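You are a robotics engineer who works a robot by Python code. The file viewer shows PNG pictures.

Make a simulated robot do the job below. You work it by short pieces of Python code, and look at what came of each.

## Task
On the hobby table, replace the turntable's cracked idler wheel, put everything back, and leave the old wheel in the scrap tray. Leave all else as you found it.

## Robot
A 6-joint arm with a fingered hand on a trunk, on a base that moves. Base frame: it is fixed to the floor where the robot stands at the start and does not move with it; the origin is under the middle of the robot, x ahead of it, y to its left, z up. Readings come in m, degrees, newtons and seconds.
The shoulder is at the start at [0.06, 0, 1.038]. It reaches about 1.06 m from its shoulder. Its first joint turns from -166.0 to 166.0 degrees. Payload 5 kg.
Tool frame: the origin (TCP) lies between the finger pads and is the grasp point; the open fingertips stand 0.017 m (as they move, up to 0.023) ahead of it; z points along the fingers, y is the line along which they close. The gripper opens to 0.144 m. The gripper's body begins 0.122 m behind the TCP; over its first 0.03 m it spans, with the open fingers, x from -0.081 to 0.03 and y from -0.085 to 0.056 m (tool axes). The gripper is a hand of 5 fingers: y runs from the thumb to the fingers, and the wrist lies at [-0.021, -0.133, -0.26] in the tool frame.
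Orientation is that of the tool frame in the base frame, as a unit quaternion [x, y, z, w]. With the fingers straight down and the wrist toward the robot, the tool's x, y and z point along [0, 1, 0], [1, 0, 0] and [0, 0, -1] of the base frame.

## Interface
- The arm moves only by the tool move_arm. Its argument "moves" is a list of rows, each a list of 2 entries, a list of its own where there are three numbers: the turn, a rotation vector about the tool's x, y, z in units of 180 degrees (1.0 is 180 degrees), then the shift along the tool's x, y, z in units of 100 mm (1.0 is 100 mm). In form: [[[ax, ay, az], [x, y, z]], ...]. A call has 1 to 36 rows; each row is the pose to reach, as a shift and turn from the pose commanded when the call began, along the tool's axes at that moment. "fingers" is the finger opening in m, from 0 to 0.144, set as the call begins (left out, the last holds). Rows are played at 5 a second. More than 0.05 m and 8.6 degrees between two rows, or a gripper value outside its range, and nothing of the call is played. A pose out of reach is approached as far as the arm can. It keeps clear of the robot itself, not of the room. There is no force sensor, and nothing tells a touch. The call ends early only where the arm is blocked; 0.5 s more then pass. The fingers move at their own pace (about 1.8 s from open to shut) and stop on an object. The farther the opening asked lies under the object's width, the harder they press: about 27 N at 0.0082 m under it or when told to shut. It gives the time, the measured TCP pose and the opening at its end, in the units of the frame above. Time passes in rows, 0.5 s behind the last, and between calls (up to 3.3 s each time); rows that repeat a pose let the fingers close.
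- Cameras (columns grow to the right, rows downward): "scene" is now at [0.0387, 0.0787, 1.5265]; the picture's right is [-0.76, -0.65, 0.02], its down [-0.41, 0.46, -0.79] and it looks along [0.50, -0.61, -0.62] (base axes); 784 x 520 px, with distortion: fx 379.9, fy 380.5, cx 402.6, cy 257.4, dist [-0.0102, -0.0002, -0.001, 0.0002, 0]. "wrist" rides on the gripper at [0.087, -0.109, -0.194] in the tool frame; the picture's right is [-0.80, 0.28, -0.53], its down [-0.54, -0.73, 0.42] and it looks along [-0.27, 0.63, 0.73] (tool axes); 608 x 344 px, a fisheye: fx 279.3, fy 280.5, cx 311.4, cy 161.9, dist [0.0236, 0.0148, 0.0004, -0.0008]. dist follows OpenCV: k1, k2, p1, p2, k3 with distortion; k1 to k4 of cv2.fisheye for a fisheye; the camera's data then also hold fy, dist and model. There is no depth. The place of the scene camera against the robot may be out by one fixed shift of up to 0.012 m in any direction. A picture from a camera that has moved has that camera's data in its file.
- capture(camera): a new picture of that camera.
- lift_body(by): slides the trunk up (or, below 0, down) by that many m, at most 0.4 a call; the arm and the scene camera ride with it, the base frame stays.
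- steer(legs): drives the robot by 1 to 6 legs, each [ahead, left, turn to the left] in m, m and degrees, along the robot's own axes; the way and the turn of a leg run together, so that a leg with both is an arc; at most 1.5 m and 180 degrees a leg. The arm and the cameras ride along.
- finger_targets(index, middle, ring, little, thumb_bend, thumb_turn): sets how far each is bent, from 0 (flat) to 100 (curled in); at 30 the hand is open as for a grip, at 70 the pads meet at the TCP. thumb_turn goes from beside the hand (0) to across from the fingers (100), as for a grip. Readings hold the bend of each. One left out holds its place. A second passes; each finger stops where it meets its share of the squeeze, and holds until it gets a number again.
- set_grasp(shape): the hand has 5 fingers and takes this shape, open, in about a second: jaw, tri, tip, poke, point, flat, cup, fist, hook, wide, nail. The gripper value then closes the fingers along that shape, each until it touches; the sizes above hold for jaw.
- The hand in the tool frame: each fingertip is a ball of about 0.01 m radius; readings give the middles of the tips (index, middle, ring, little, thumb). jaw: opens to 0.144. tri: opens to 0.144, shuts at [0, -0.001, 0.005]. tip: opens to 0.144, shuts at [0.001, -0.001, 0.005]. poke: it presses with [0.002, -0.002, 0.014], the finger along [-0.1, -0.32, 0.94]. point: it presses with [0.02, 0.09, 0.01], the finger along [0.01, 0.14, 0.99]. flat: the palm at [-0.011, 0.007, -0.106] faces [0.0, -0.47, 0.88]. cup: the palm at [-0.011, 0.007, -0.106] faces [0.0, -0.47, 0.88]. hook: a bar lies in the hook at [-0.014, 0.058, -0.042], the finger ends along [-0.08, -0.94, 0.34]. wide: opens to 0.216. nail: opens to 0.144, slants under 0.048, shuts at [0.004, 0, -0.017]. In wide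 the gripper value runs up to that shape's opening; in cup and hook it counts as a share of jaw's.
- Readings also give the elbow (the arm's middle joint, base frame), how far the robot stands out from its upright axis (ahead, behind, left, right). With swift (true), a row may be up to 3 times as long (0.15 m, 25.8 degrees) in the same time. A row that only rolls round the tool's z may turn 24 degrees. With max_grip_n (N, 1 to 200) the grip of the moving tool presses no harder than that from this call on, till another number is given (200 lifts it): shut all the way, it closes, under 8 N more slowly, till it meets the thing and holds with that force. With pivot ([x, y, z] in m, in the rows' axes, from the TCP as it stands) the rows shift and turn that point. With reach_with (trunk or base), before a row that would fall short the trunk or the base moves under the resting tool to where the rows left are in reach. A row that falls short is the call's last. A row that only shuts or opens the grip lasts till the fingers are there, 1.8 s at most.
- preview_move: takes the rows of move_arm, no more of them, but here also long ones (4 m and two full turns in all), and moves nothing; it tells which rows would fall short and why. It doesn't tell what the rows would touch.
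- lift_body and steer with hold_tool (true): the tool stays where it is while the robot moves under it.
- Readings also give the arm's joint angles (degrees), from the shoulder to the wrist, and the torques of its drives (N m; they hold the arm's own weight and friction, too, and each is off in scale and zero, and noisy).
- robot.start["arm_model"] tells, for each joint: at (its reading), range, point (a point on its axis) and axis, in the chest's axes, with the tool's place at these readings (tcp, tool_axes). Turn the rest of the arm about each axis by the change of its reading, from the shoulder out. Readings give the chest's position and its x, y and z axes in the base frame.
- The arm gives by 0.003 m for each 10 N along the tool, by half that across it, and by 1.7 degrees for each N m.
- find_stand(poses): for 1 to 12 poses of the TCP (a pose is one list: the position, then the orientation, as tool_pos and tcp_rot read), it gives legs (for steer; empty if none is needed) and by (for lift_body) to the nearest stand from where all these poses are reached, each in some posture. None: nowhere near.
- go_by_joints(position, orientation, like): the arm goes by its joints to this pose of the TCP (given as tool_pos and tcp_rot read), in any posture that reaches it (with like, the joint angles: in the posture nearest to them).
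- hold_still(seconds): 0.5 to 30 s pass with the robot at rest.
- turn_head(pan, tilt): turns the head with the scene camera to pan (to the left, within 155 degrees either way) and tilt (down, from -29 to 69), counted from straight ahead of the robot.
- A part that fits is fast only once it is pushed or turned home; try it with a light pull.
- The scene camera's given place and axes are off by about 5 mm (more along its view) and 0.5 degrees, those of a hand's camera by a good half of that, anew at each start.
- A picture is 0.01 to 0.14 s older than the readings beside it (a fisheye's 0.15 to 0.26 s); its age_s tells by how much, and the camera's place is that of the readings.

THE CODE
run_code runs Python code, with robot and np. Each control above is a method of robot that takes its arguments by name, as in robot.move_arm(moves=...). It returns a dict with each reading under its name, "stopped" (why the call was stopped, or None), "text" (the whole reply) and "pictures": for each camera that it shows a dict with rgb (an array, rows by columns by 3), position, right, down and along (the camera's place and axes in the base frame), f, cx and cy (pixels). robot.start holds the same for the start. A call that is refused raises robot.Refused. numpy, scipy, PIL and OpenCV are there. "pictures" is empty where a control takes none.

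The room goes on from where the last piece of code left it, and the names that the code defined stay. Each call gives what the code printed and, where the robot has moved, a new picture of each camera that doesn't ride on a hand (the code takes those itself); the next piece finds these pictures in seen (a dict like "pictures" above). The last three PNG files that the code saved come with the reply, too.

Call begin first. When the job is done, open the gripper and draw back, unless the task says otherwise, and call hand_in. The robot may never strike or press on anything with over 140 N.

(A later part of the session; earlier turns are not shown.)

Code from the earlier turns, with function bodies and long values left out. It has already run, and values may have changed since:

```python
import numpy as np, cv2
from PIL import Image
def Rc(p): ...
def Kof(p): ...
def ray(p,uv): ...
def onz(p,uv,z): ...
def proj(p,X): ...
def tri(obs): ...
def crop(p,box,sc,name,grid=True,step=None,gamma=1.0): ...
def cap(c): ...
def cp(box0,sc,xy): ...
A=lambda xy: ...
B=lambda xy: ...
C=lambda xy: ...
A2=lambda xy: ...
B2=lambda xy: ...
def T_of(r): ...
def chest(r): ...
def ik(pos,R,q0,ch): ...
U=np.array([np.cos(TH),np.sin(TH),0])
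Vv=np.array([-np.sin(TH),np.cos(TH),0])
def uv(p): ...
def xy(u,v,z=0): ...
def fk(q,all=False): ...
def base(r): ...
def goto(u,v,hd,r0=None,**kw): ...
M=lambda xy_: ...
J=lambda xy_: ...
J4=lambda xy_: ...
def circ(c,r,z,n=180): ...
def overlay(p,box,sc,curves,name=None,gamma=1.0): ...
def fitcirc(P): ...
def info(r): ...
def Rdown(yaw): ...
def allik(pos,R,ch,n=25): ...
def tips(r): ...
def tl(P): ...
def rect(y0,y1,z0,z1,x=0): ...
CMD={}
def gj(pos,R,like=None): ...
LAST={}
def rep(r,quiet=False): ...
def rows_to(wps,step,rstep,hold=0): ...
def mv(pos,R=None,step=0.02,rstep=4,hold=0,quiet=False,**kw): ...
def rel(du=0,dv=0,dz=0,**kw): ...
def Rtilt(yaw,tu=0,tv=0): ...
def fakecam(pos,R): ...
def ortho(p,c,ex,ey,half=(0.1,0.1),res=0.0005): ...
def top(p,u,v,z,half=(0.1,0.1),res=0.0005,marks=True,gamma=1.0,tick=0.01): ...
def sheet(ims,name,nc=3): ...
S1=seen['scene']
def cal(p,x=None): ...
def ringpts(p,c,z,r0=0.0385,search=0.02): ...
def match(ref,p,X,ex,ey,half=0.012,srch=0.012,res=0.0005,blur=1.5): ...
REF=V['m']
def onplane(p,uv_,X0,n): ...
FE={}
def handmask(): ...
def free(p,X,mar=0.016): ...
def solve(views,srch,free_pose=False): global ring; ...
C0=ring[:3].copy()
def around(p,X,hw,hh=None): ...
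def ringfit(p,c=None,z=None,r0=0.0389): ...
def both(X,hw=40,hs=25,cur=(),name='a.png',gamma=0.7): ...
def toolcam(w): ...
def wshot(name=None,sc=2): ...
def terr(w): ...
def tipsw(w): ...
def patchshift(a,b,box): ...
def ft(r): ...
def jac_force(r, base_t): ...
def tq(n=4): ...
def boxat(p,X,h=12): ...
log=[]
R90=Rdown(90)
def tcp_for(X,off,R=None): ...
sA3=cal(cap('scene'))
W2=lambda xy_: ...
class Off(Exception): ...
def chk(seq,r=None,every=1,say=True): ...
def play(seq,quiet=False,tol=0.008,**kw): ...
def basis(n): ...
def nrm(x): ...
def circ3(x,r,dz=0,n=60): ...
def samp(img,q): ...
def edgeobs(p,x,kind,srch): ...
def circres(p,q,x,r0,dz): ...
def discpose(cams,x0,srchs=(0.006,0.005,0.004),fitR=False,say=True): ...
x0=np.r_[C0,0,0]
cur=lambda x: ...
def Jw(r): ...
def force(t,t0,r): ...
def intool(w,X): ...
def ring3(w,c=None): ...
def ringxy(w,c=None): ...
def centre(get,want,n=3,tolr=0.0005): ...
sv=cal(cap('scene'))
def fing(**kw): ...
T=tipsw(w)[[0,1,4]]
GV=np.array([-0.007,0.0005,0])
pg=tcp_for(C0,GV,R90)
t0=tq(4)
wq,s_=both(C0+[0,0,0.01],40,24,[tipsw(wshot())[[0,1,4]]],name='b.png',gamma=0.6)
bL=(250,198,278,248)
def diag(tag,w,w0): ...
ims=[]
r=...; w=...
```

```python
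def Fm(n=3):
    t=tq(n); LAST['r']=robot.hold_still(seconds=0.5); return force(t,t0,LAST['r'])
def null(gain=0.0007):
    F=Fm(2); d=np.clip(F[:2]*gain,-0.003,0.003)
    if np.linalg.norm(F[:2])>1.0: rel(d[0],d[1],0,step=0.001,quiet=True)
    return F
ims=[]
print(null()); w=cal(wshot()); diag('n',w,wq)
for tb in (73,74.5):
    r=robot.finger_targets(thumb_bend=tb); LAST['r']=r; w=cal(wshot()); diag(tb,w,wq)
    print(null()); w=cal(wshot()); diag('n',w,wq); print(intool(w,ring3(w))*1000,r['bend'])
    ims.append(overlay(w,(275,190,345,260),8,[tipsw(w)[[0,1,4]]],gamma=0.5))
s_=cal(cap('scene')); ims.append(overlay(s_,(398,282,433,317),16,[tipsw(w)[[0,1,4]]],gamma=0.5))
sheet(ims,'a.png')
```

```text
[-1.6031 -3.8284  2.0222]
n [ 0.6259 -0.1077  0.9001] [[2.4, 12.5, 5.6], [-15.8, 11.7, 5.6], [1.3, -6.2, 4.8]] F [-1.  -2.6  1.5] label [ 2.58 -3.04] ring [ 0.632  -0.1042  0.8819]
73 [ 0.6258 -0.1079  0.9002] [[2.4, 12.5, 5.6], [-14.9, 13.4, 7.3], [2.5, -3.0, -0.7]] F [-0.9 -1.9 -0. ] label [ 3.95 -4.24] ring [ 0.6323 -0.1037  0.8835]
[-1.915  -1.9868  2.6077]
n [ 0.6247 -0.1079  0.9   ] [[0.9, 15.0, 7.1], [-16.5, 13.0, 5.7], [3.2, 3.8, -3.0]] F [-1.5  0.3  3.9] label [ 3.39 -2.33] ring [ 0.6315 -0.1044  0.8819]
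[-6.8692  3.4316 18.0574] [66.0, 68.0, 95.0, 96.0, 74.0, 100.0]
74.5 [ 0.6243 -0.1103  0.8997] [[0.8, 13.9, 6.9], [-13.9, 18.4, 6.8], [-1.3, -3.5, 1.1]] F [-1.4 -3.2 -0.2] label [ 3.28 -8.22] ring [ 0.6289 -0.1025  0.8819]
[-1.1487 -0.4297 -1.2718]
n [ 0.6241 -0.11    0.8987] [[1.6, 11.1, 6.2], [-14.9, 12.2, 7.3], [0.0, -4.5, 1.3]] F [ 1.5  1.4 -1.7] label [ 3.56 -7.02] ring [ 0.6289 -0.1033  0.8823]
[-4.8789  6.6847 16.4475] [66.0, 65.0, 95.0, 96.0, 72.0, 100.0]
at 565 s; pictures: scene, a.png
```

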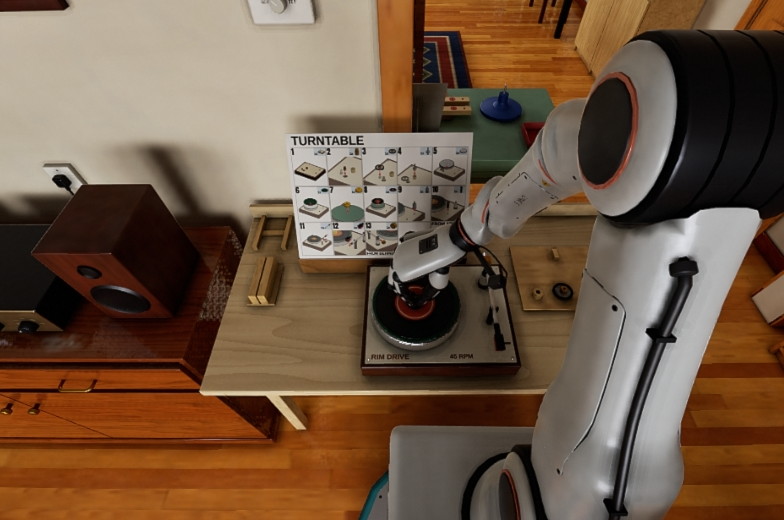

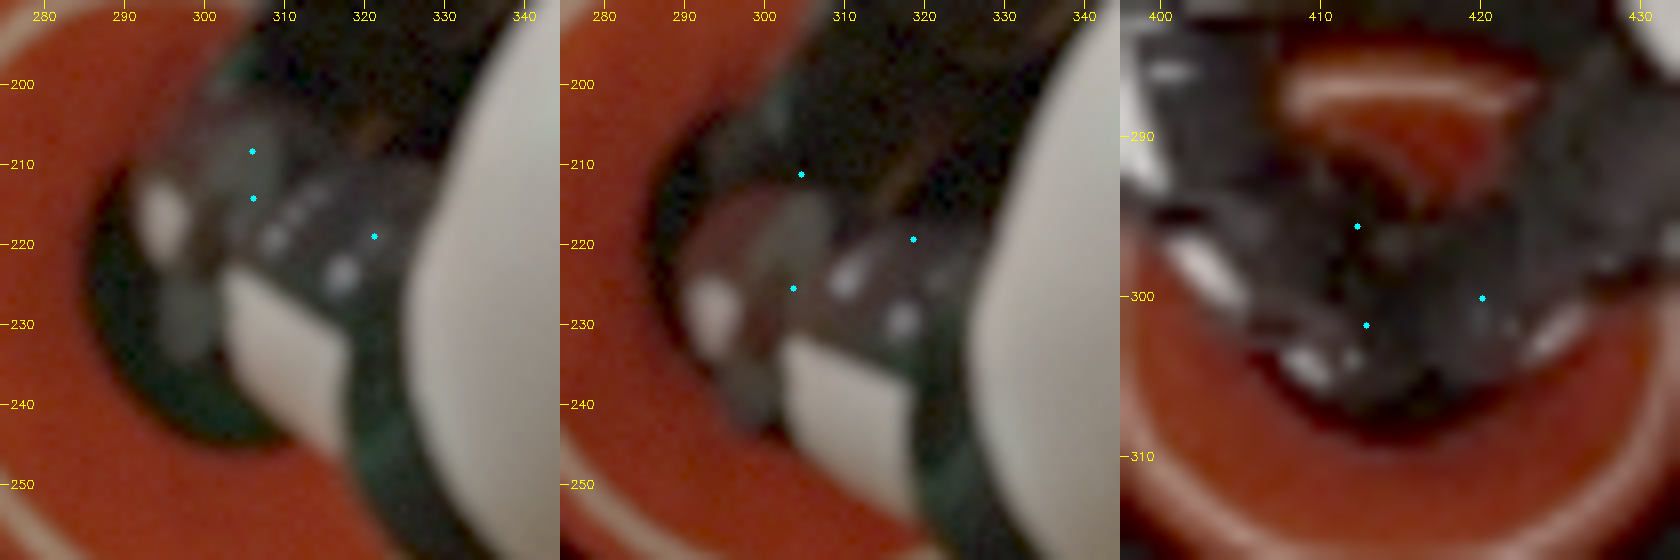

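```python
wp=cal(wshot())
for i in range(8):
    LAST['r']=robot.hold_still(seconds=0.5); w=cal(wshot()); print(ft(LAST['r']),LAST['r']['bend'],force(LAST['r']['joint torques'],t0,LAST['r']).round(1),patchshift(wp,w,bL),patchshift(wp,w,(290,215,322,245)))
discpose([w],x0)
```

```text
[[1.7, 12.3, 6.0], [-15.4, 13.9, 5.3], [-0.6, -3.5, 1.1]] [67.0, 68.0, 95.0, 96.0, 73.0, 100.0] [ 0.2 -1.1 -1.8] [ 0.98 -0.68] [ 0.41 -0.39]
[[1.7, 11.9, 5.4], [-15.3, 12.6, 5.8], [-0.2, -5.2, 0.8]] [67.0, 68.0, 95.0, 96.0, 73.0, 100.0] [ 0.5 -0.6 -0. ] [ 1.02 -0.04] [ 0.51 -0.42]
[[2.1, 10.4, 5.9], [-15.1, 12.8, 5.8], [-0.2, -5.2, 0.8]] [67.0, 68.0, 95.0, 96.0, 73.0, 100.0] [ 0.9 -0.6 -0.8] [ 0.49 -0.17] [ 0.23 -0.43]
[[2.1, 10.4, 5.9], [-15.3, 13.8, 6.1], [-0.2, -5.2, 0.8]] [67.0, 67.0, 95.0, 96.0, 73.0, 100.0] [ 0. -1. -1.] [0.9  0.21] [ 0.28 -0.36]
[[2.1, 10.4, 5.9], [-15.0, 13.0, 6.5], [-0.2, -5.2, 0.8]] [68.0, 68.0, 95.0, 96.0, 73.0, 100.0] [ 0.7 -0.5 -0.7] [0.43 0.36] [ 0.09 -0.49]
[[2.1, 10.4, 5.9], [-15.0, 13.0, 6.5], [-0.2, -5.2, 0.8]] [68.0, 68.0, 95.0, 96.0, 73.0, 100.0] [ 0.8  0.2 -1.6] [0.5  0.46] [ 0.09 -0.4 ]
[[2.1, 10.4, 5.9], [-15.0, 13.0, 6.5], [-0.2, -5.2, 0.8]] [68.0, 68.0, 95.0, 96.0, 73.0, 100.0] [ 0.7  0.  -0.7] [0.48 0.44] [ 0.09 -0.4 ]
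[[2.1, 10.4, 5.9], [-15.0, 13.0, 6.5], [-0.2, -5.2, 0.8]] [68.0, 68.0, 95.0, 96.0, 73.0, 100.0] [ 0.5 -0.3 -0.6] [0.5  0.38] [ 0.1  -0.38]
disc [ 0.6304 -0.1018  0.8819] lean deg (u,v) [-1.63  1.94] [(54, 64)] med 0.84 []
at 570 s; pictures: scene
```

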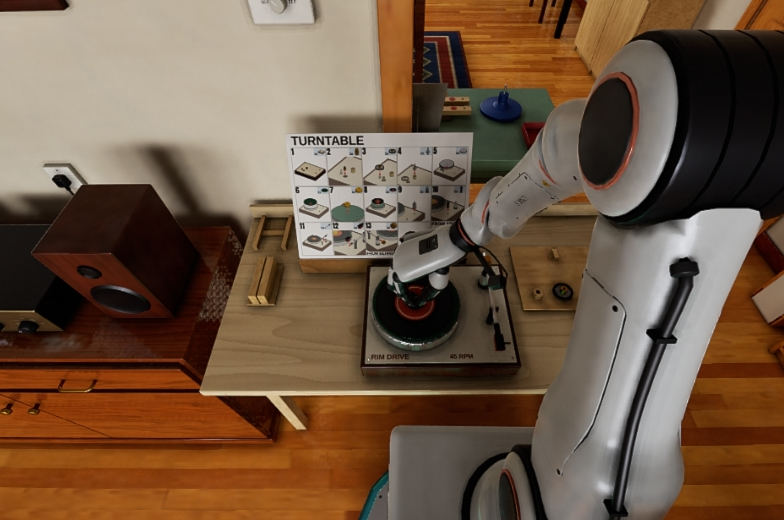

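```python
w0=cal(wshot())
for dz in (0.003,0.002,0.002,0.002):
    r=rel(dz=dz,step=0.001,hold=1,quiet=True); w=cal(wshot()); diag(round(CMD['p'][2],4),w,w0)
    if np.abs(patchshift(w0,w,bL)).max()>3: break
for i in range(4):
    LAST['r']=robot.hold_still(seconds=3); w=cal(wshot()); diag(i,w,w0)
```

```text
0.9025 [ 0.6222 -0.1079  0.9012] [[2.1, 10.4, 5.9], [-17.0, 12.8, 5.0], [1.4, -2.6, -0.1]] F [-0.8 -0.8 -2. ] label [0.21 0.43] ring [ 0.6286 -0.1007  0.8824]
0.9045 [ 0.6232 -0.1087  0.9039] [[0.5, 12.6, 6.6], [-15.6, 13.0, 5.9], [1.2, 0.1, -1.4]] F [ 0.7  1.  -1. ] label [-1.79  2.22] ring [ 0.6292 -0.1025  0.8822]
0.9065 [ 0.6237 -0.1086  0.9073] [[0.9, 11.8, 6.4], [-14.5, 11.1, 5.5], [0.2, -0.5, -2.2]] F [2.3 0.1 0.8] label [-4.34  3.19] ring [ 0.6288 -0.1028  0.8823]
0 [ 0.6227 -0.1079  0.9072] [[0.9, 12.9, 6.9], [-16.3, 12.7, 5.8], [-0.8, 0.5, -2.9]] F [ 0.7 -1.2  1.1] label [-3.07  2.35] ring [ 0.6285 -0.1011  0.8825]
1 [ 0.623  -0.108   0.9074] [[0.8, 12.2, 6.2], [-16.8, 11.7, 6.9], [-0.8, 0.5, -2.9]] F [ 1.  -1.8  2.7] label [-3.99  2.5 ] ring [ 0.6281 -0.1016  0.8825]
2 [ 0.6232 -0.1078  0.9073] [[0.8, 12.2, 6.2], [-16.1, 10.1, 4.9], [-1.0, -0.4, -2.2]] F [ 1.2 -1.8  3.2] label [-3.56  2.68] ring [ 0.6287 -0.1014  0.8825]
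3 [ 0.6228 -0.1079  0.9073] [[1.2, 13.4, 6.9], [-16.0, 12.9, 6.1], [-0.7, 1.0, -2.8]] F [ 0.4 -1.6  1.4] label [-3.18  2.48] ring [ 0.6286 -0.1011  0.8825]
at 585 s; pictures: scene
```

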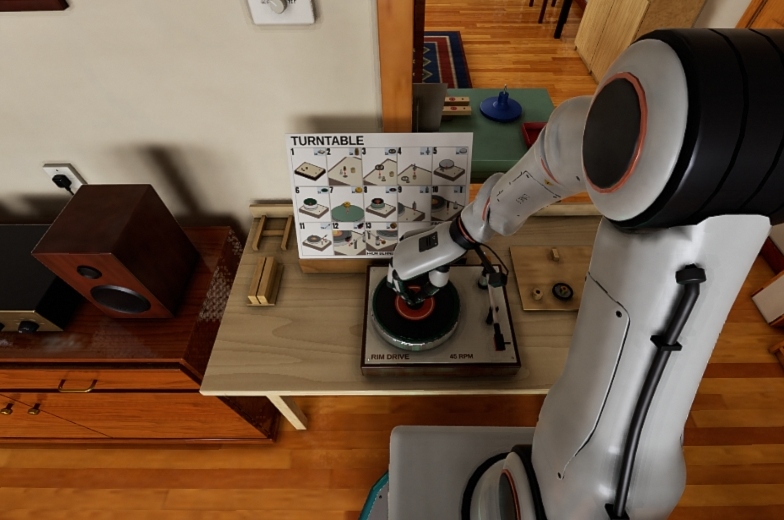

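```python
r=fing(thumb_bend=60)
r=rel(0,0.002,0.002,step=0.001,quiet=True)
r=mv(np.r_[C0[:2],0.96],step=0.008,quiet=True)
r=robot.set_grasp(shape='tip'); r=mv(CMD['p'],hold=5,fingers=0.046,quiet=True)
def look(name='a.png'):
    w=cal(wshot()); s_=cal(cap('scene'))
    print('ring',uv(ringxy(w)),uv(ringxy(s_)),'off',uv(ringxy(w)-C0)[:2]*1000,uv(ringxy(s_)-C0)[:2]*1000)
    sheet([top(p,*uv(C0),(0.11,0.11),0.0003,gamma=0.6) for p in (w,s_)],name,2); return w,s_
r=mv(xy(0.635,-0.17,0.98),hold=2,quiet=True); w,s_=look()
```

```text
{'thumb_bend': 60} [[2.1, 13.4, 5.8], [-16.2, 12.8, 6.7], [-5.0, -28.4, 2.9]] [67.0, 68.0, 95.0, 96.0, 60.0, 100.0] 0.0268 None
ring [ 0.6286 -0.103   0.8821] [ 0.6287 -0.103   0.8821] off [-2.5703  2.162 ] [-2.4149  2.1533]
at 594 s; pictures: scene, a.png
```

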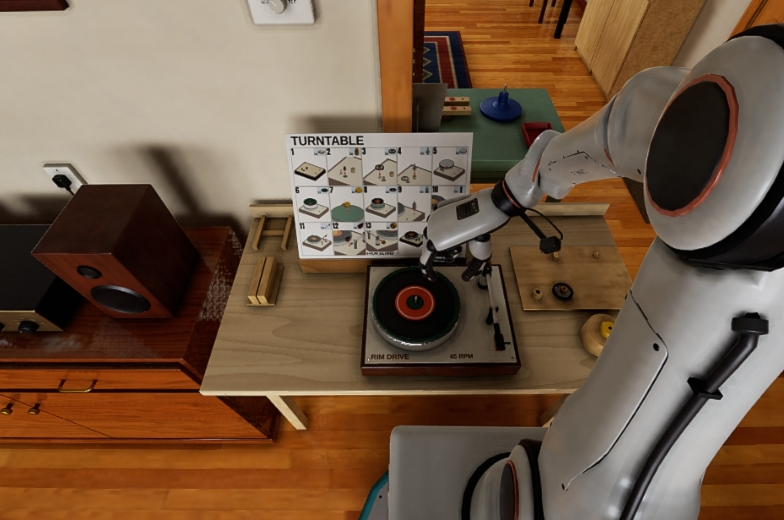

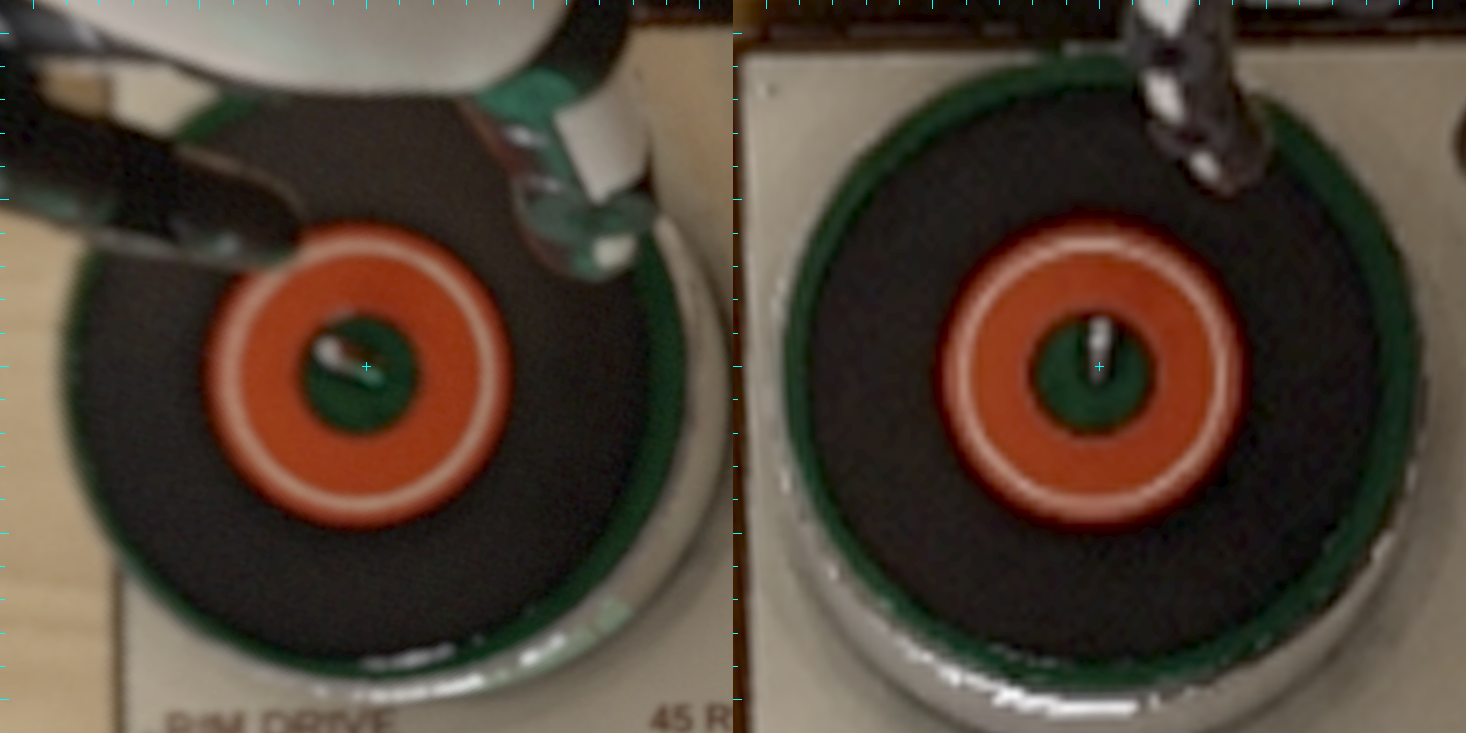

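```python
cr=ringxy(s_); off=cr-C0
r=mv(np.r_[cr[:2],0.93],quiet=True); r=mv(np.r_[cr[:2],0.903],step=0.005,hold=1,quiet=True); t0=tq(4)
r=mv(np.r_[cr[:2],0.8975],step=0.002,hold=1,quiet=True); print(ft(r),Fm(2)); w=cal(wshot()); print(uv(w['tool'][0]-C0)*1000,uv(ringxy(w)-C0)*1000)
for i in range(3):
    r=mv(CMD['p']-off*0.5,step=0.001,hold=1,quiet=True); w=cal(wshot()); s_=cal(cap('scene'))
    o=ringxy(s_)-C0
    print(uv(w['tool'][0]-C0)*1000,ft(r),Fm(2).round(1),uv(ringxy(w)-C0)[:2]*1000,uv(o)[:2]*1000)
    if o@off/np.linalg.norm(off)<0.0008: break
r=rel(dz=0.03,step=0.004,quiet=True); r=mv(xy(0.635,-0.17,0.98),hold=2,quiet=True); w,s_=look()
```

```text
[[0.4, 32.5, 5.6], [-12.4, -5.2, -66.6], [-0.1, -34.8, 5.5]] [-0.722   0.082   4.7663]
[-2.1763  0.7083 16.298 ] [-3.7949  1.2149  0.    ]
[-1.158   1.3368 17.2389] [[-0.6, 31.5, 5.8], [-12.4, -5.2, -66.6], [0.1, -34.1, 3.5]] [-0.1  0.6  3.3] [-3.0387  2.6241] [-2.4186  2.255 ]
[ 1.3088  1.2831 17.2348] [[0.2, 34.5, 5.9], [-11.8, -6.2, -67.1], [0.1, -34.4, 4.4]] [-0.5  1.4  4.5] [-2.113   3.6178] [-2.2775  2.1272]
[ 2.759  -2.3193 15.808 ] [[-0.4, 32.2, 5.6], [-11.8, -6.2, -67.1], [-0.5, -34.1, 2.9]] [-0.5  0.4  5.1] [-1.8772  1.4061] [-2.1591  2.2481]
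ring [ 0.6272 -0.1033  0.8821] [ 0.6292 -0.103   0.8821] off [-3.9224  1.872 ] [-1.9195  2.1882]
at 612 s; pictures: scene, a.png
```

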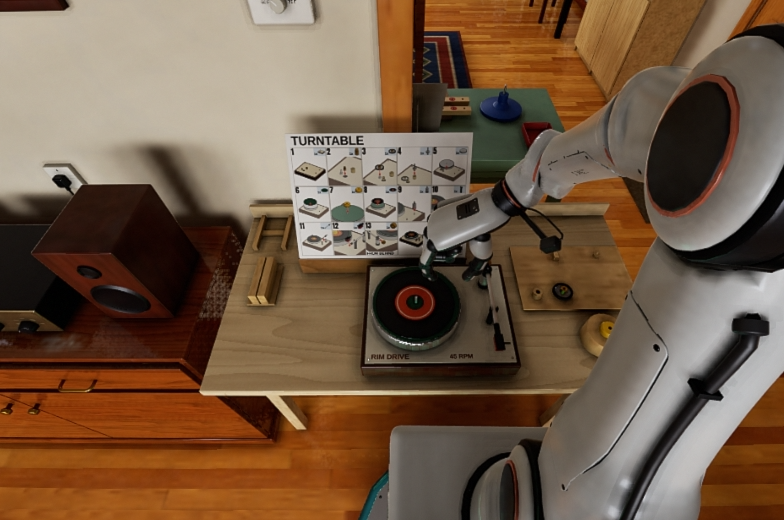

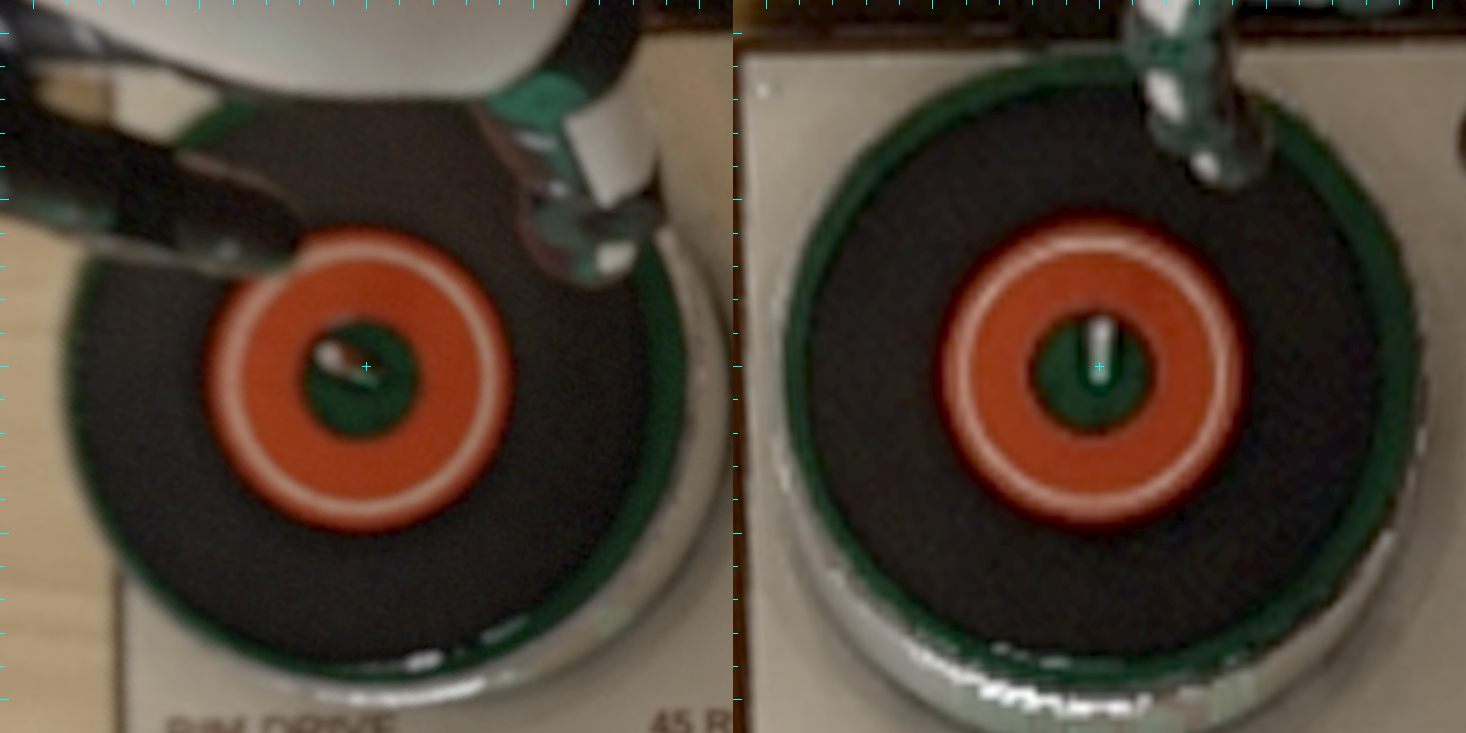

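```python
def headoff(n=2):
    L=[]
    for i in range(n):
        s_=cal(cap('scene')); 
        D=[match(cal(REF),s_,FE[k]['X'],U,Vv,0.016,0.005) for k in ('45','RPM','RIM','DRIVE')]
        d=[X-FE[k]['X'] for (X,sc_),k in zip(D,('45','RPM','RIM','DRIVE')) if X is not None and sc_>0.9]
        d=np.mean(d,0) if d else np.zeros(3)
        L.append(ringxy(s_)-C0-d)
    return np.mean(L,0),d
o,d=headoff(); print(uv(o)*1000,uv(d)*1000)
for nm,p in (('S1',cal(S1)),('sA3',sA3)):
    D=[match(cal(REF),p,FE[k]['X'],U,Vv,0.016,0.005) for k in ('45','RPM','RIM','DRIVE')]; d=np.mean([X-FE[k]['X'] for (X,sc_),k in zip(D,('45','RPM','RIM','DRIVE'))],0); print(nm,uv(ringxy(p)-C0-d)*1000,uv(d)*1000)
r=robot.set_grasp(shape='nail'); r=mv(CMD['p'],hold=5,fingers=0.046,quiet=True)
Rp=Rtilt(90,-5,0); NI=np.array([-0.001,0.029,-0.006]); e=o/np.linalg.norm(o)
def nailpos(rad,z): return tcp_for(np.r_[(C0+e*rad)[:2],z],NI,Rp)
r=mv(nailpos(0.094,0.93),Rp,quiet=True); r=mv(nailpos(0.094,0.886),step=0.006,hold=1); t0=tq(4)
for z in (0.883,0.8815,0.880,0.879,0.878):
    r=mv(nailpos(0.094,z),step=0.002,quiet=True); F=Fm(2); print(z,F.round(1),ft(r)[0],uv(headoff(1)[0])*1000)
    if F[2]>1.0: break
w,s_=both(C0+e*0.09,50,30,[tipsw(wshot())[[0,4]]],gamma=0.6)
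```

```text
[-2.7427  2.4807  0.    ] [ 0.8226 -0.2937  0.    ]
S1 [-0.2231  0.291   0.    ] [ 0.3324 -0.38    0.    ]
sA3 [-0.4304 -0.1285  0.    ] [ 0.6165 -0.3602  0.    ]
t 619.7 uv [ 0.5595 -0.0722  0.8816] err mm [-0.9 -0.7 -1. ] deg [-0.27  0.36 -0.17] w 0.0434 stop None q [-10.2, 14.8, 0.0, 136.0, 45.5, 44.4, -140.0]
Traceback (most recent call last):
  File "code70", line 9, in headoff
    L.append(ringxy(s_)-C0-d)
             ~~~~~~^^^^
  File "code58", line 8, in ringxy
    q=ringpts(w,c,c[2]); cc,rr=fitcirc(onz(w,q,c[2])); return np.r_[cc,c[2]]
                                       ~~~^^^^^^^^^^
  File "code2", line 14, in onz
    d=np.atleast_2d(ray(p,uv)); t=(z-p['position'][2])/d[:,2]
                    ~~~^^^^^^
  File "code2", line 7, in ray
    uv=np.array(uv,float).reshape(-1,1,2)
ValueError: cannot reshape array of size 1 into shape (1,2)
at 624 s; pictures: scene
```

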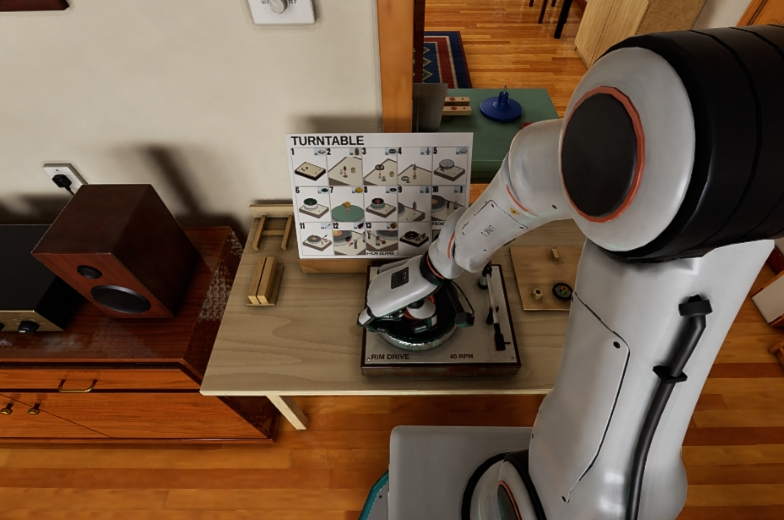

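```python
print(F,uv(CMD['p']))
w=cal(wshot()); s_=cal(cap('scene'))
Nw=w['tool'][0]+w['tool'][1].apply(NI)
cur=[circ(C0+o,0.0875,0.882,120),circ(C0,0.0955,0.880,120),np.array([Nw,Nw])]
a=overlay(w,(250,130,400,300),6,cur,gamma=0.5); b=overlay(s_,(350,290,425,375),12,cur,gamma=0.5)
Image.fromarray(np.hstack([a,b])).save('a.png')
```

```text
[ 0.3197  0.7888 -1.2456] [ 0.5604 -0.0715  0.8796]
at 624 s; pictures: a.png
```

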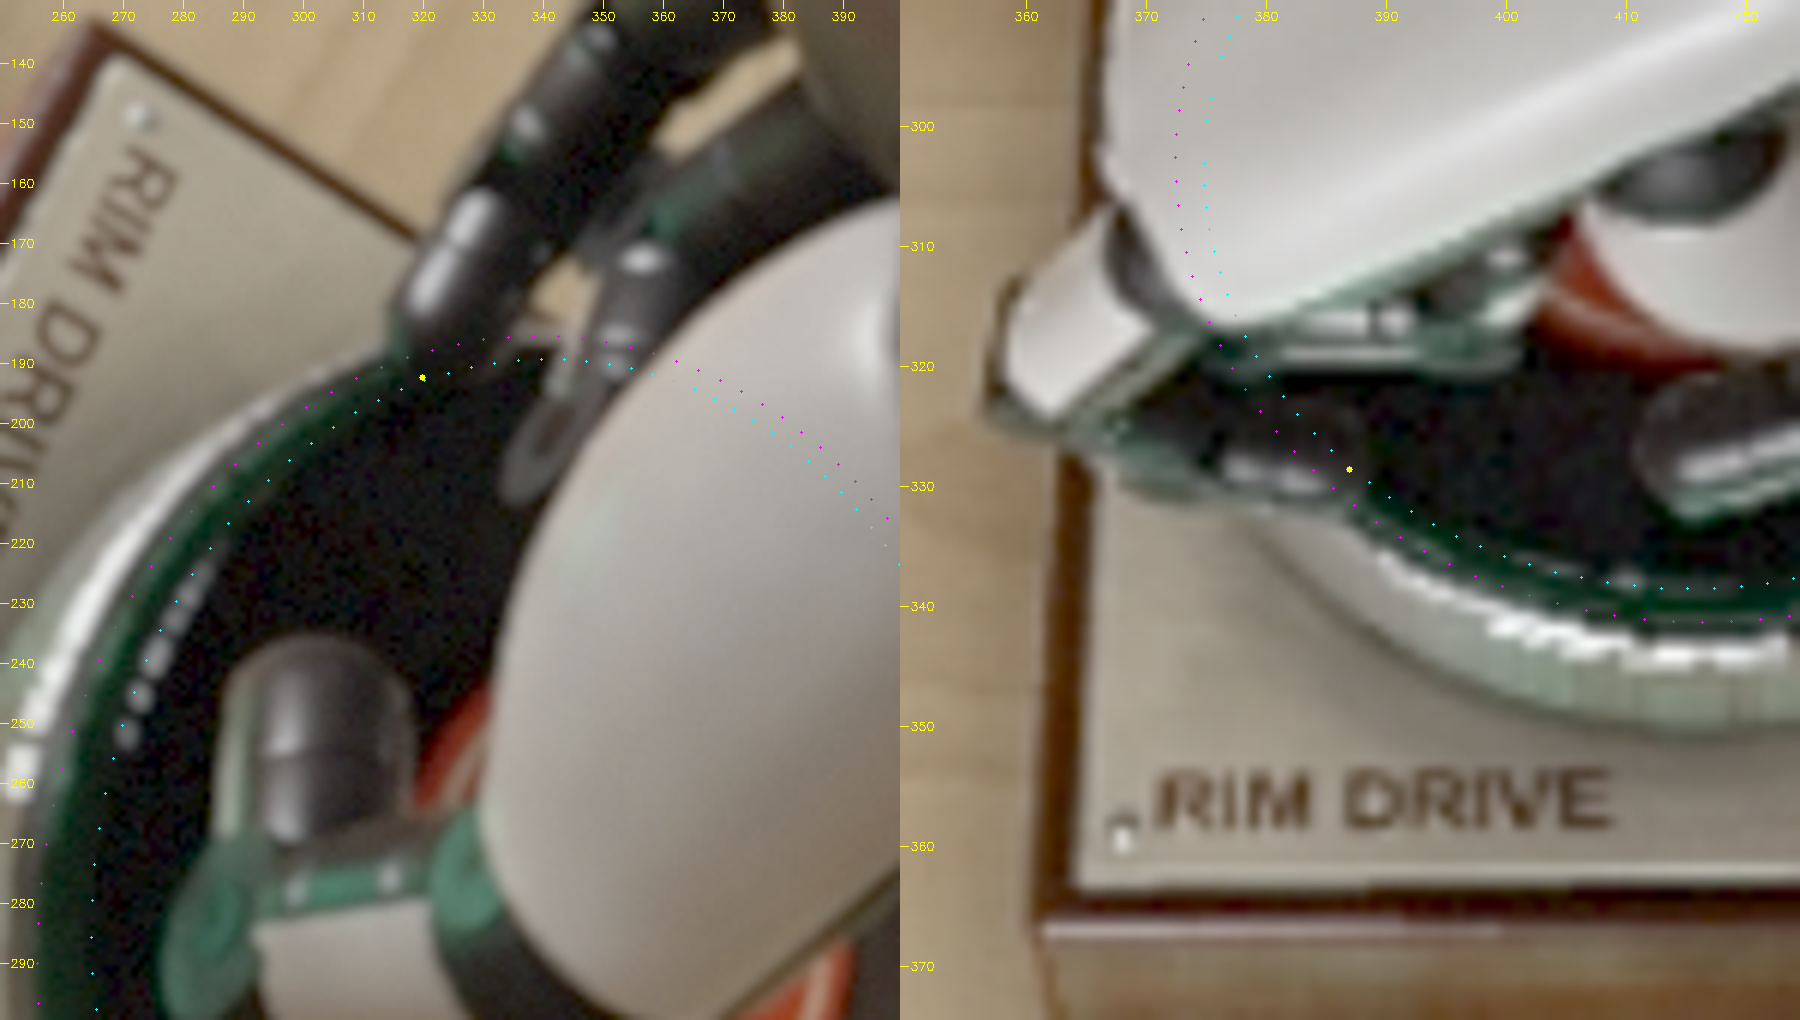

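```python
r=mv(nailpos(0.0955,0.883),step=0.002,quiet=True); t0=tq(4); f0=ft(r)
for z in (0.8815,0.880,0.879,0.878,0.877):
    r=mv(nailpos(0.0955,z),step=0.002,quiet=True); F=Fm(3); w=cal(wshot()); print(z,F.round(1),ft(r)[0],uv(w['tool'][0]+w['tool'][1].apply(NI)))
    if F[2]>1.0 or ft(r)[0]!=f0[0]: break
zt=z
def nudge(rad,z):
    mv(nailpos(rad,z),step=0.001,hold=1,quiet=True); w=cal(wshot()); N=w['tool'][0]+w['tool'][1].apply(NI)
    print('nail rad',np.linalg.norm((N-C0)[:2]),N[2],Fm(2).round(1))
    mv(nailpos(0.096,z+0.003),step=0.002,quiet=True); mv(nailpos(0.096,0.92),step=0.008,quiet=True)
    mv(xy(0.63,-0.15,0.985),hold=1,quiet=True); o,d=headoff(); print('offset',uv(o)*1000); return o
o=nudge(0.089,zt)
```

```text
0.8815 [-0.1  0.2 -0.6] [1.8, 33.2, -16.1] [ 0.5612 -0.0421  0.8821]
0.88 [ 0.1  0.4 -0.9] [1.8, 33.2, -16.1] [ 0.5603 -0.042   0.88  ]
0.879 [0.2 0.6 0.1] [1.8, 33.2, -16.1] [ 0.5611 -0.0413  0.8799]
0.878 [-0.2  0.5  0.5] [1.6, 33.1, -15.8] [ 0.5597 -0.0425  0.8768]
nail rad 0.08919170138591336 0.8776761453044359 [-0.8  1.1  0. ]
offset [ 1.3973 -1.2211  0.    ]
at 646 s; pictures: scene
```

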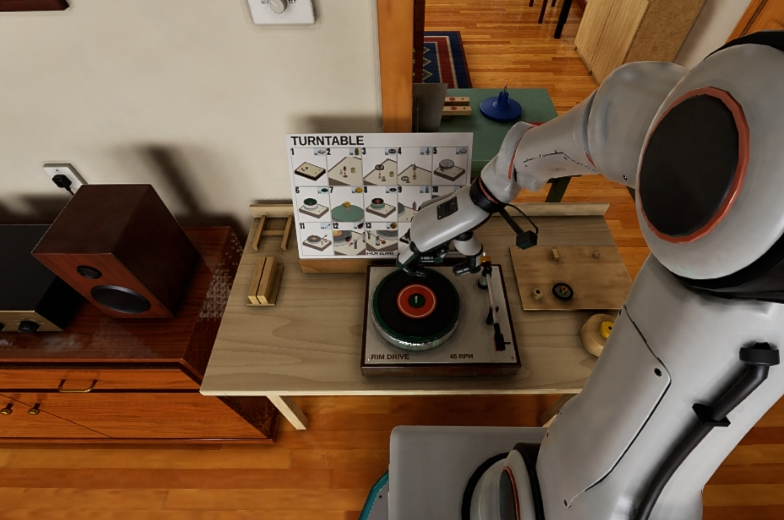

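```python
OREC=o-xy(-0.0003,0.0001)
r=robot.set_grasp(shape='tip'); r=mv(CMD['p'],hold=7,fingers=0.008,max_grip_n=15,quiet=True); print(ft(r))
SP=np.array([0.0015,-0.0009]); pt=tcp_for(C0,[SP[0],SP[1],0],R90)
spin=lambda w:ringxy(w)-OREC
r=mv(np.r_[pt[:2],0.94],R90,quiet=True); r=mv(np.r_[pt[:2],0.914],step=0.005,hold=2,quiet=True); t0=tq(4)
w=cal(wshot()); print(intool(w,ring3(w)-OREC)*1000)
for z in (0.906,0.902,0.8995,0.898,0.8965,0.895):
    r=mv(np.r_[pt[:2],z],step=0.002,quiet=True); F=Fm(2); w=cal(wshot()); print(z,F.round(1),ft(r)[0],ft(r)[2],intool(w,ring3(w)-OREC)*1000)
    if F[2]>3: break
wq,s_=both(C0+[0,0,0.01],40,24,[tipsw(w)[[0,4]]],name='b.png',gamma=0.6)
```

```text
[[1.3, 14.2, 6.0], [-12.3, -6.6, -66.4], [0.0, -16.2, 4.2]]
[ 1.7831 -0.7553 31.4171]
0.906 [ 0.2  0.4 -0.4] [1.3, 14.2, 6.0] [0.0, -16.2, 4.2] [ 2.4956 -1.4146 23.906 ]
0.902 [ 0.1  0.4 -0.6] [1.3, 14.2, 6.0] [0.0, -16.2, 4.2] [ 2.2584 -0.7789 20.239 ]
0.8995 [0.1 0.3 0.6] [1.3, 14.2, 6.0] [0.4, -15.2, 4.3] [ 2.6872  0.0752 17.2186]
0.898 [ 0.6 -0.1  0. ] [0.4, 12.9, 6.0] [0.4, -15.2, 4.3] [ 2.5812 -0.4655 16.3623]
0.8965 [ 0.4 -0.1  4. ] [1.8, 13.6, 4.9] [-0.2, -15.6, 4.4] [ 2.7553 -0.068  15.2348]
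at 667 s; pictures: scene, b.png
```

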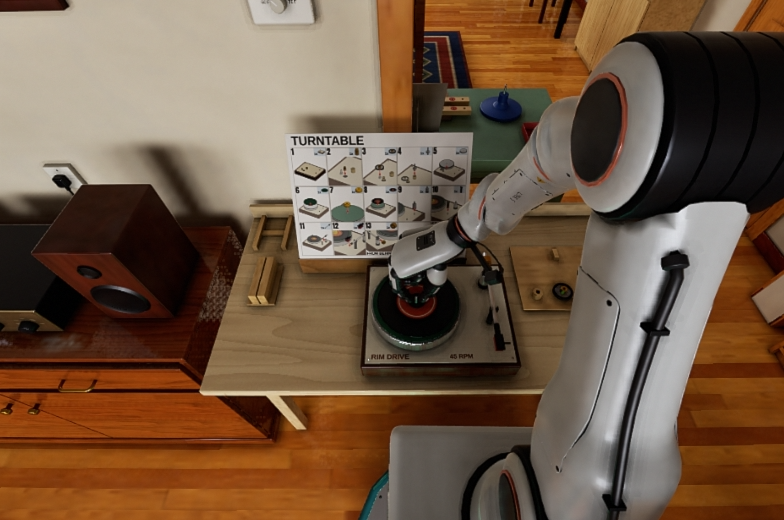

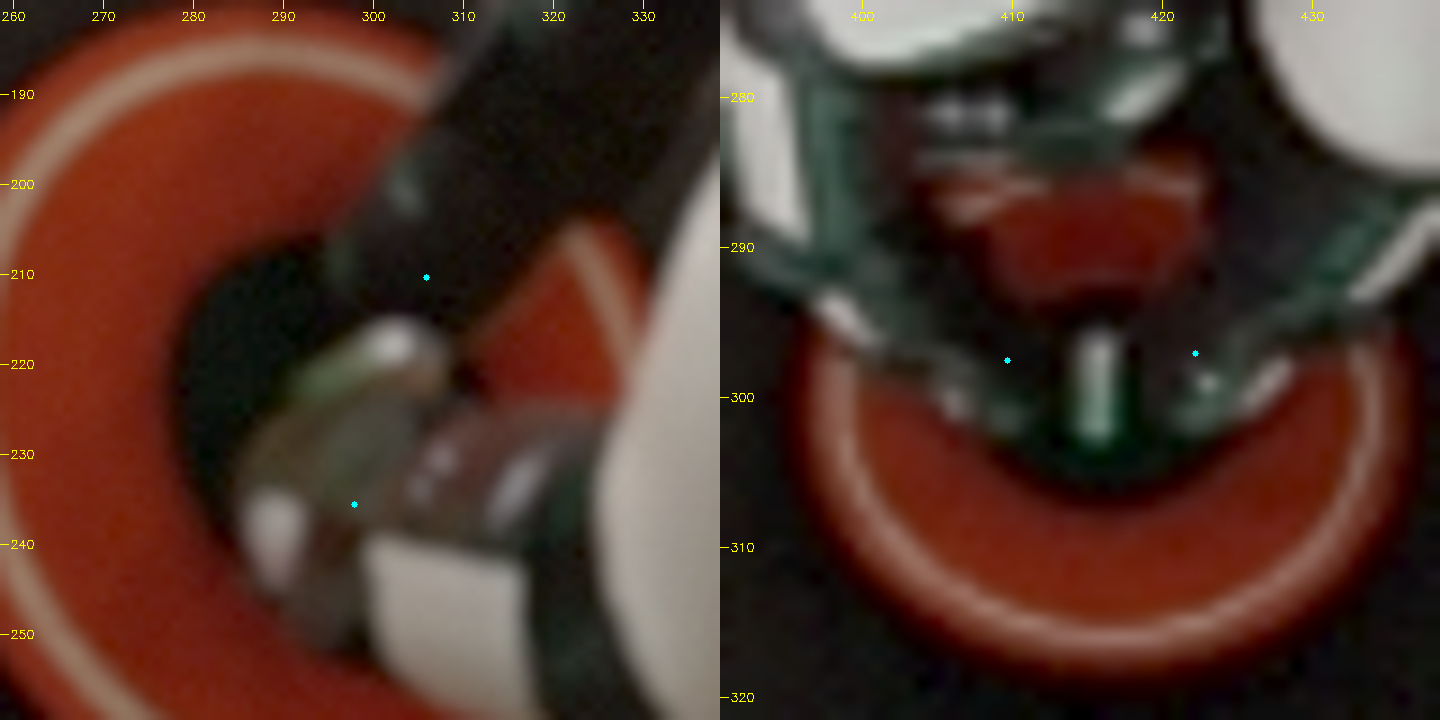

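```python
bL=(245,195,272,245)
def diag(tag,w,w0):
    r=w['r']; log.append(w)
    print(tag,uv(w['tool'][0]),r['width'],ft(r)[0],ft(r)[2],'F',force(r['joint torques'],t0,r).round(1),'label',patchshift(w0,w,bL),'thumb',patchshift(w0,w,(292,228,322,256)),'in tool',(intool(w,ring3(w)-OREC)*1000).round(1))
r=rel(0.0,0,0.0005,quiet=True)
r=mv(CMD['p'],hold=6,fingers=0.0,max_grip_n=15,quiet=True); w0=cal(wshot()); diag('closed',w0,wq)
r=mv(np.r_[CMD['p'][:2],0.9055],step=0.001,hold=2,quiet=True); w1=cal(wshot()); diag('up',w1,w0)
for i in range(6):
    LAST['r']=robot.hold_still(seconds=5); w=cal(wshot()); diag(i,w,w1)
    if np.abs(patchshift(w1,w,bL)).max()>2: break
```

```text
closed [ 0.6347 -0.1046  0.8977] 0.0021 [2.3, 10.0, 5.7] [0.3, -11.6, 4.2] F [1.7 0.5 1.1] label [-0.42 -0.14] thumb [ 1.14 -3.41] in tool [ 2.9 -0.1 15.7]
up [ 0.6341 -0.1039  0.9033] 0.0018 [2.3, 10.0, 5.7] [0.3, -11.6, 4.2] F [ 0.5  0.9 -8.5] label [-0.71  0.18] thumb [-0.32 -0.51] in tool [ 3.2 -0.  16.7]
0 [ 0.6341 -0.1039  0.9031] 0.0014 [2.3, 10.0, 5.7] [0.6, -11.5, 4.0] F [ 0.7  0.6 -8.4] label [-0.49 -0.19] thumb [-0.52 -0.26] in tool [ 3.5  0.3 17.6]
1 [ 0.6341 -0.1039  0.9031] 0.0014 [2.3, 10.0, 5.7] [0.6, -11.5, 4.0] F [ 0.4  0.6 -8.6] label [-0.51  0.02] thumb [-0.35 -0.43] in tool [ 3.4  0.2 17.6]
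2 [ 0.6341 -0.1039  0.9031] 0.002 [2.3, 10.0, 5.7] [-1.0, -12.7, 3.9] F [ 0.5  0.6 -8.1] label [-0.02 -0.08] thumb [0.1  0.26] in tool [ 3.2  0.  16.8]
3 [ 0.6341 -0.1039  0.9031] 0.0017 [2.3, 10.0, 5.7] [1.3, -12.2, 4.7] F [ 0.6  0.8 -8.8] label [-0.44  0.06] thumb [-0.3  -0.08] in tool [ 3.3  0.3 17.8]
4 [ 0.6341 -0.1039  0.9031] 0.0017 [2.3, 10.0, 5.7] [1.3, -12.2, 4.7] F [ 0.5  0.3 -7.6] label [-0.44  0.07] thumb [-0.29 -0.09] in tool [ 3.3  0.3 17.8]
5 [ 0.6341 -0.1039  0.9031] 0.0013 [2.3, 10.0, 5.7] [0.0, -12.4, 4.3] F [ 0.5  0.5 -8.1] label [-0.17  0.09] thumb [ 0.23 -0.29] in tool [ 3.3 -0.1 16.8]
at 702 s; pictures: scene
```

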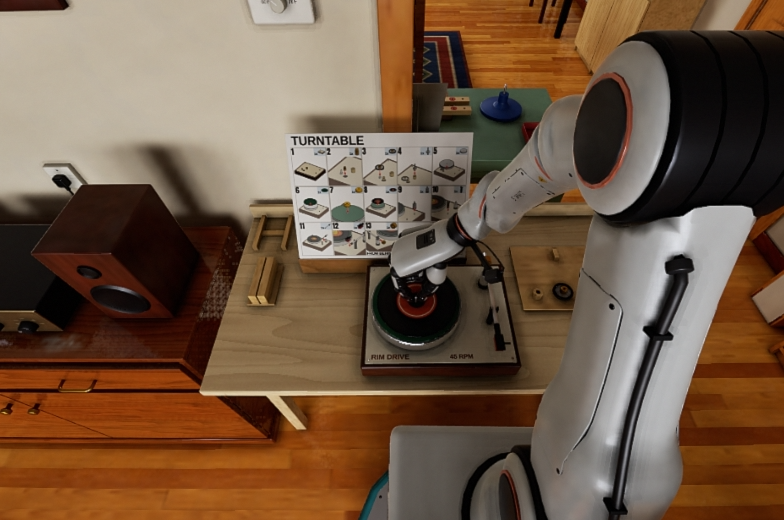

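```python
for g in (13.5,12,11,10,9,8):
    r=mv(CMD['p'],hold=20,max_grip_n=g,quiet=True); w=cal(wshot()); diag(g,w,w1)
    if np.abs(patchshift(w1,w,bL)).max()>1.2: break
```

```text
13.5 [ 0.6341 -0.104   0.9031] 0.0021 [2.3, 10.0, 5.7] [1.1, -12.3, 4.3] F [ 0.7  0.7 -8.9] label [-0.6  -0.24] thumb [-0.36 -0.43] in tool [ 3.4  0.6 18.2]
12 [ 0.6341 -0.1039  0.9031] 0.0004 [2.2, 10.8, 6.1] [1.1, -12.3, 4.3] F [ 0.2  0.7 -8.6] label [-0.58 -0.15] thumb [-0.29 -0.54] in tool [ 3.4  0.2 17.7]
11 [ 0.6341 -0.1039  0.903 ] 0.0015 [1.8, 9.9, 5.9] [1.1, -12.3, 4.3] F [ 0.6  0.7 -8.4] label [-1.    0.38] thumb [-0.34 -0.02] in tool [ 3.6 -0.2 17.9]
10 [ 0.6343 -0.104   0.9037] 0.0005 [1.8, 9.9, 5.9] [0.1, -11.8, 4.1] F [ 1.5  0.6 -7. ] label [-3.12  1.13] thumb [ 0.27 -0.32] in tool [ 4.4 -0.2 20.7]
at 719 s; pictures: scene
```

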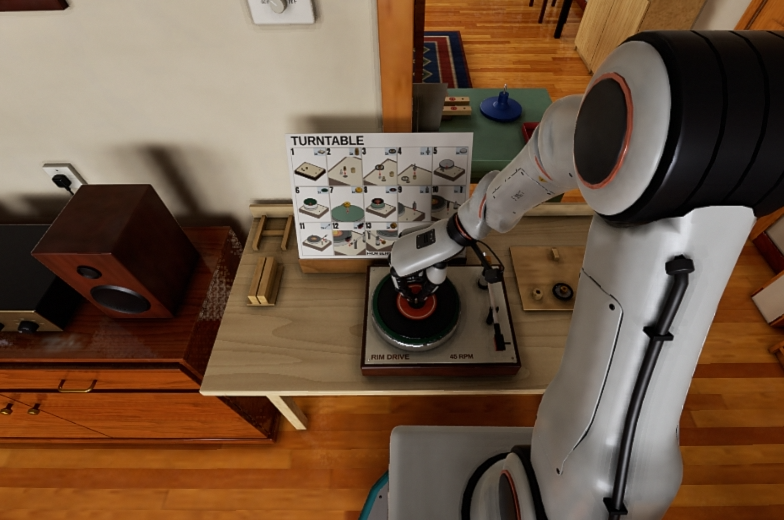

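```python
r=mv(np.r_[CMD['p'][:2],0.900],step=0.001,quiet=True)
r=mv(CMD['p'],hold=5,fingers=0.008,max_grip_n=15,quiet=True)
r=mv(np.r_[CMD['p'][:2],0.93],step=0.004,quiet=True)
r=mv(xy(0.63,-0.15,0.985),hold=1,quiet=True); o,d=headoff(); OREC=o-xy(-0.0003,0.0001); print('record offset',uv(OREC)*1000)
def pinch(S,R,zt,want=(0.0022,-0.0005),getter=None,g=15):
    # S: spindle axis at the record's top
    global t0,wq,w0
    p=tcp_for(S,[want[0],want[1],0],R); up=R.apply([0,0,-1.])
    mv(p+up*0.055,R,quiet=True); mv(p+up*0.028,step=0.005,hold=2,quiet=True); t0=tq(4)
    mv(p+up*0.0205,step=0.002,hold=1,quiet=True)
    w=cal(wshot()); d=intool(w,getter(w)); print('in tool',d*1000); e=d[:2]-np.array(want)
    if np.linalg.norm(e)>0.0006: p=p+R.apply([e[0],e[1],0])
    for h in zt:
        r=mv(p+up*h,step=0.002,quiet=True); F=Fm(2); w=cal(wshot()); print(h,F.round(1),ft(r)[0],ft(r)[2],intool(w,getter(w))*1000)
        if F[2]>2.5: break
    wq=w; return p
gs=lambda w:ring3(w)-OREC
p=pinch(C0,R90,(0.0175,0.016,0.0147,0.0137),getter=gs)
r=mv(CMD['p'],hold=6,fingers=0.0,max_grip_n=15,quiet=True); w0=cal(wshot()); diag('closed',w0,wq)
r=mv(np.r_[CMD['p'][:2],0.9045],step=0.001,hold=2,quiet=True); w1=cal(wshot()); diag('up',w1,w0)
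for g in (15,16.5,18,18):
    r=mv(CMD['p'],hold=30,max_grip_n=g,quiet=True); w=cal(wshot()); diag(g,w,w1)
    if np.abs(patchshift(w1,w,bL)).max()>1.5: break
```

```text
record offset [ 0.8789 -1.0845  0.    ]
in tool [ 2.807  -1.2105 22.1489]
0.0175 [-0.   0.3 -0.3] [1.5, 13.8, 5.9] [-0.1, -15.1, 4.2] [ 1.7803 -0.3352 17.8127]
0.016 [ 0.3  0.1 -0.3] [1.5, 13.8, 5.9] [-0.1, -15.1, 4.2] [ 2.4516 -0.3272 16.2525]
0.0147 [0.8 1.3 1.6] [0.1, 13.7, 5.7] [0.3, -13.9, 4.1] [ 2.2438  0.0373 15.5898]
0.0137 [0.5 1.2 3.8] [1.5, 12.8, 6.1] [0.0, -14.6, 4.6] [ 2.2369 -0.5814 15.5606]
closed [ 0.6344 -0.1034  0.8979] 0.0 [3.6, 9.4, 6.2] [-0.3, -13.2, 4.1] F [2.6 3.2 5.1] label [-1.51  0.08] thumb [ 0.59 -3.89] in tool [ 3.3 -1.3 15.9]
up [ 0.6329 -0.1048  0.9019] 0.0 [3.0, 10.9, 7.3] [0.9, -11.3, 3.8] F [ 1.5  1.2 -8.6] label [-0.68  0.79] thumb [-0.05 -0.14] in tool [ 3.1 -0.7 18. ]
15 [ 0.6333 -0.1048  0.902 ] 0.0 [3.0, 10.9, 7.3] [0.9, -11.3, 3.8] F [ 1.3  1.4 -8. ] label [-0.55 -0.09] thumb [-0.37 -1.23] in tool [ 3.6 -0.8 18.2]
16.5 [ 0.6333 -0.1048  0.9021] 0.0 [3.0, 10.9, 7.3] [1.7, -12.2, 3.9] F [ 2.8  2.  -8.2] label [-0.88 -0.18] thumb [-0.68 -1.44] in tool [ 3.8 -0.7 18.4]
18 [ 0.6331 -0.1047  0.902 ] 0.0 [1.9, 8.7, 5.9] [0.6, -12.1, 3.7] F [ 0.5  1.4 -6.7] label [-0.41  0.41] thumb [-0.08 -0.64] in tool [ 3.4 -1.2 17.8]
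18 [ 0.633  -0.1047  0.9019] 0.0 [1.9, 8.7, 5.9] [-0.1, -12.2, 3.8] F [ 0.7  2.3 -8.1] label [-0.21  0.46] thumb [ 0.48 -0.47] in tool [ 3.2 -1.3 17.7]
at 769 s; pictures: scene
```

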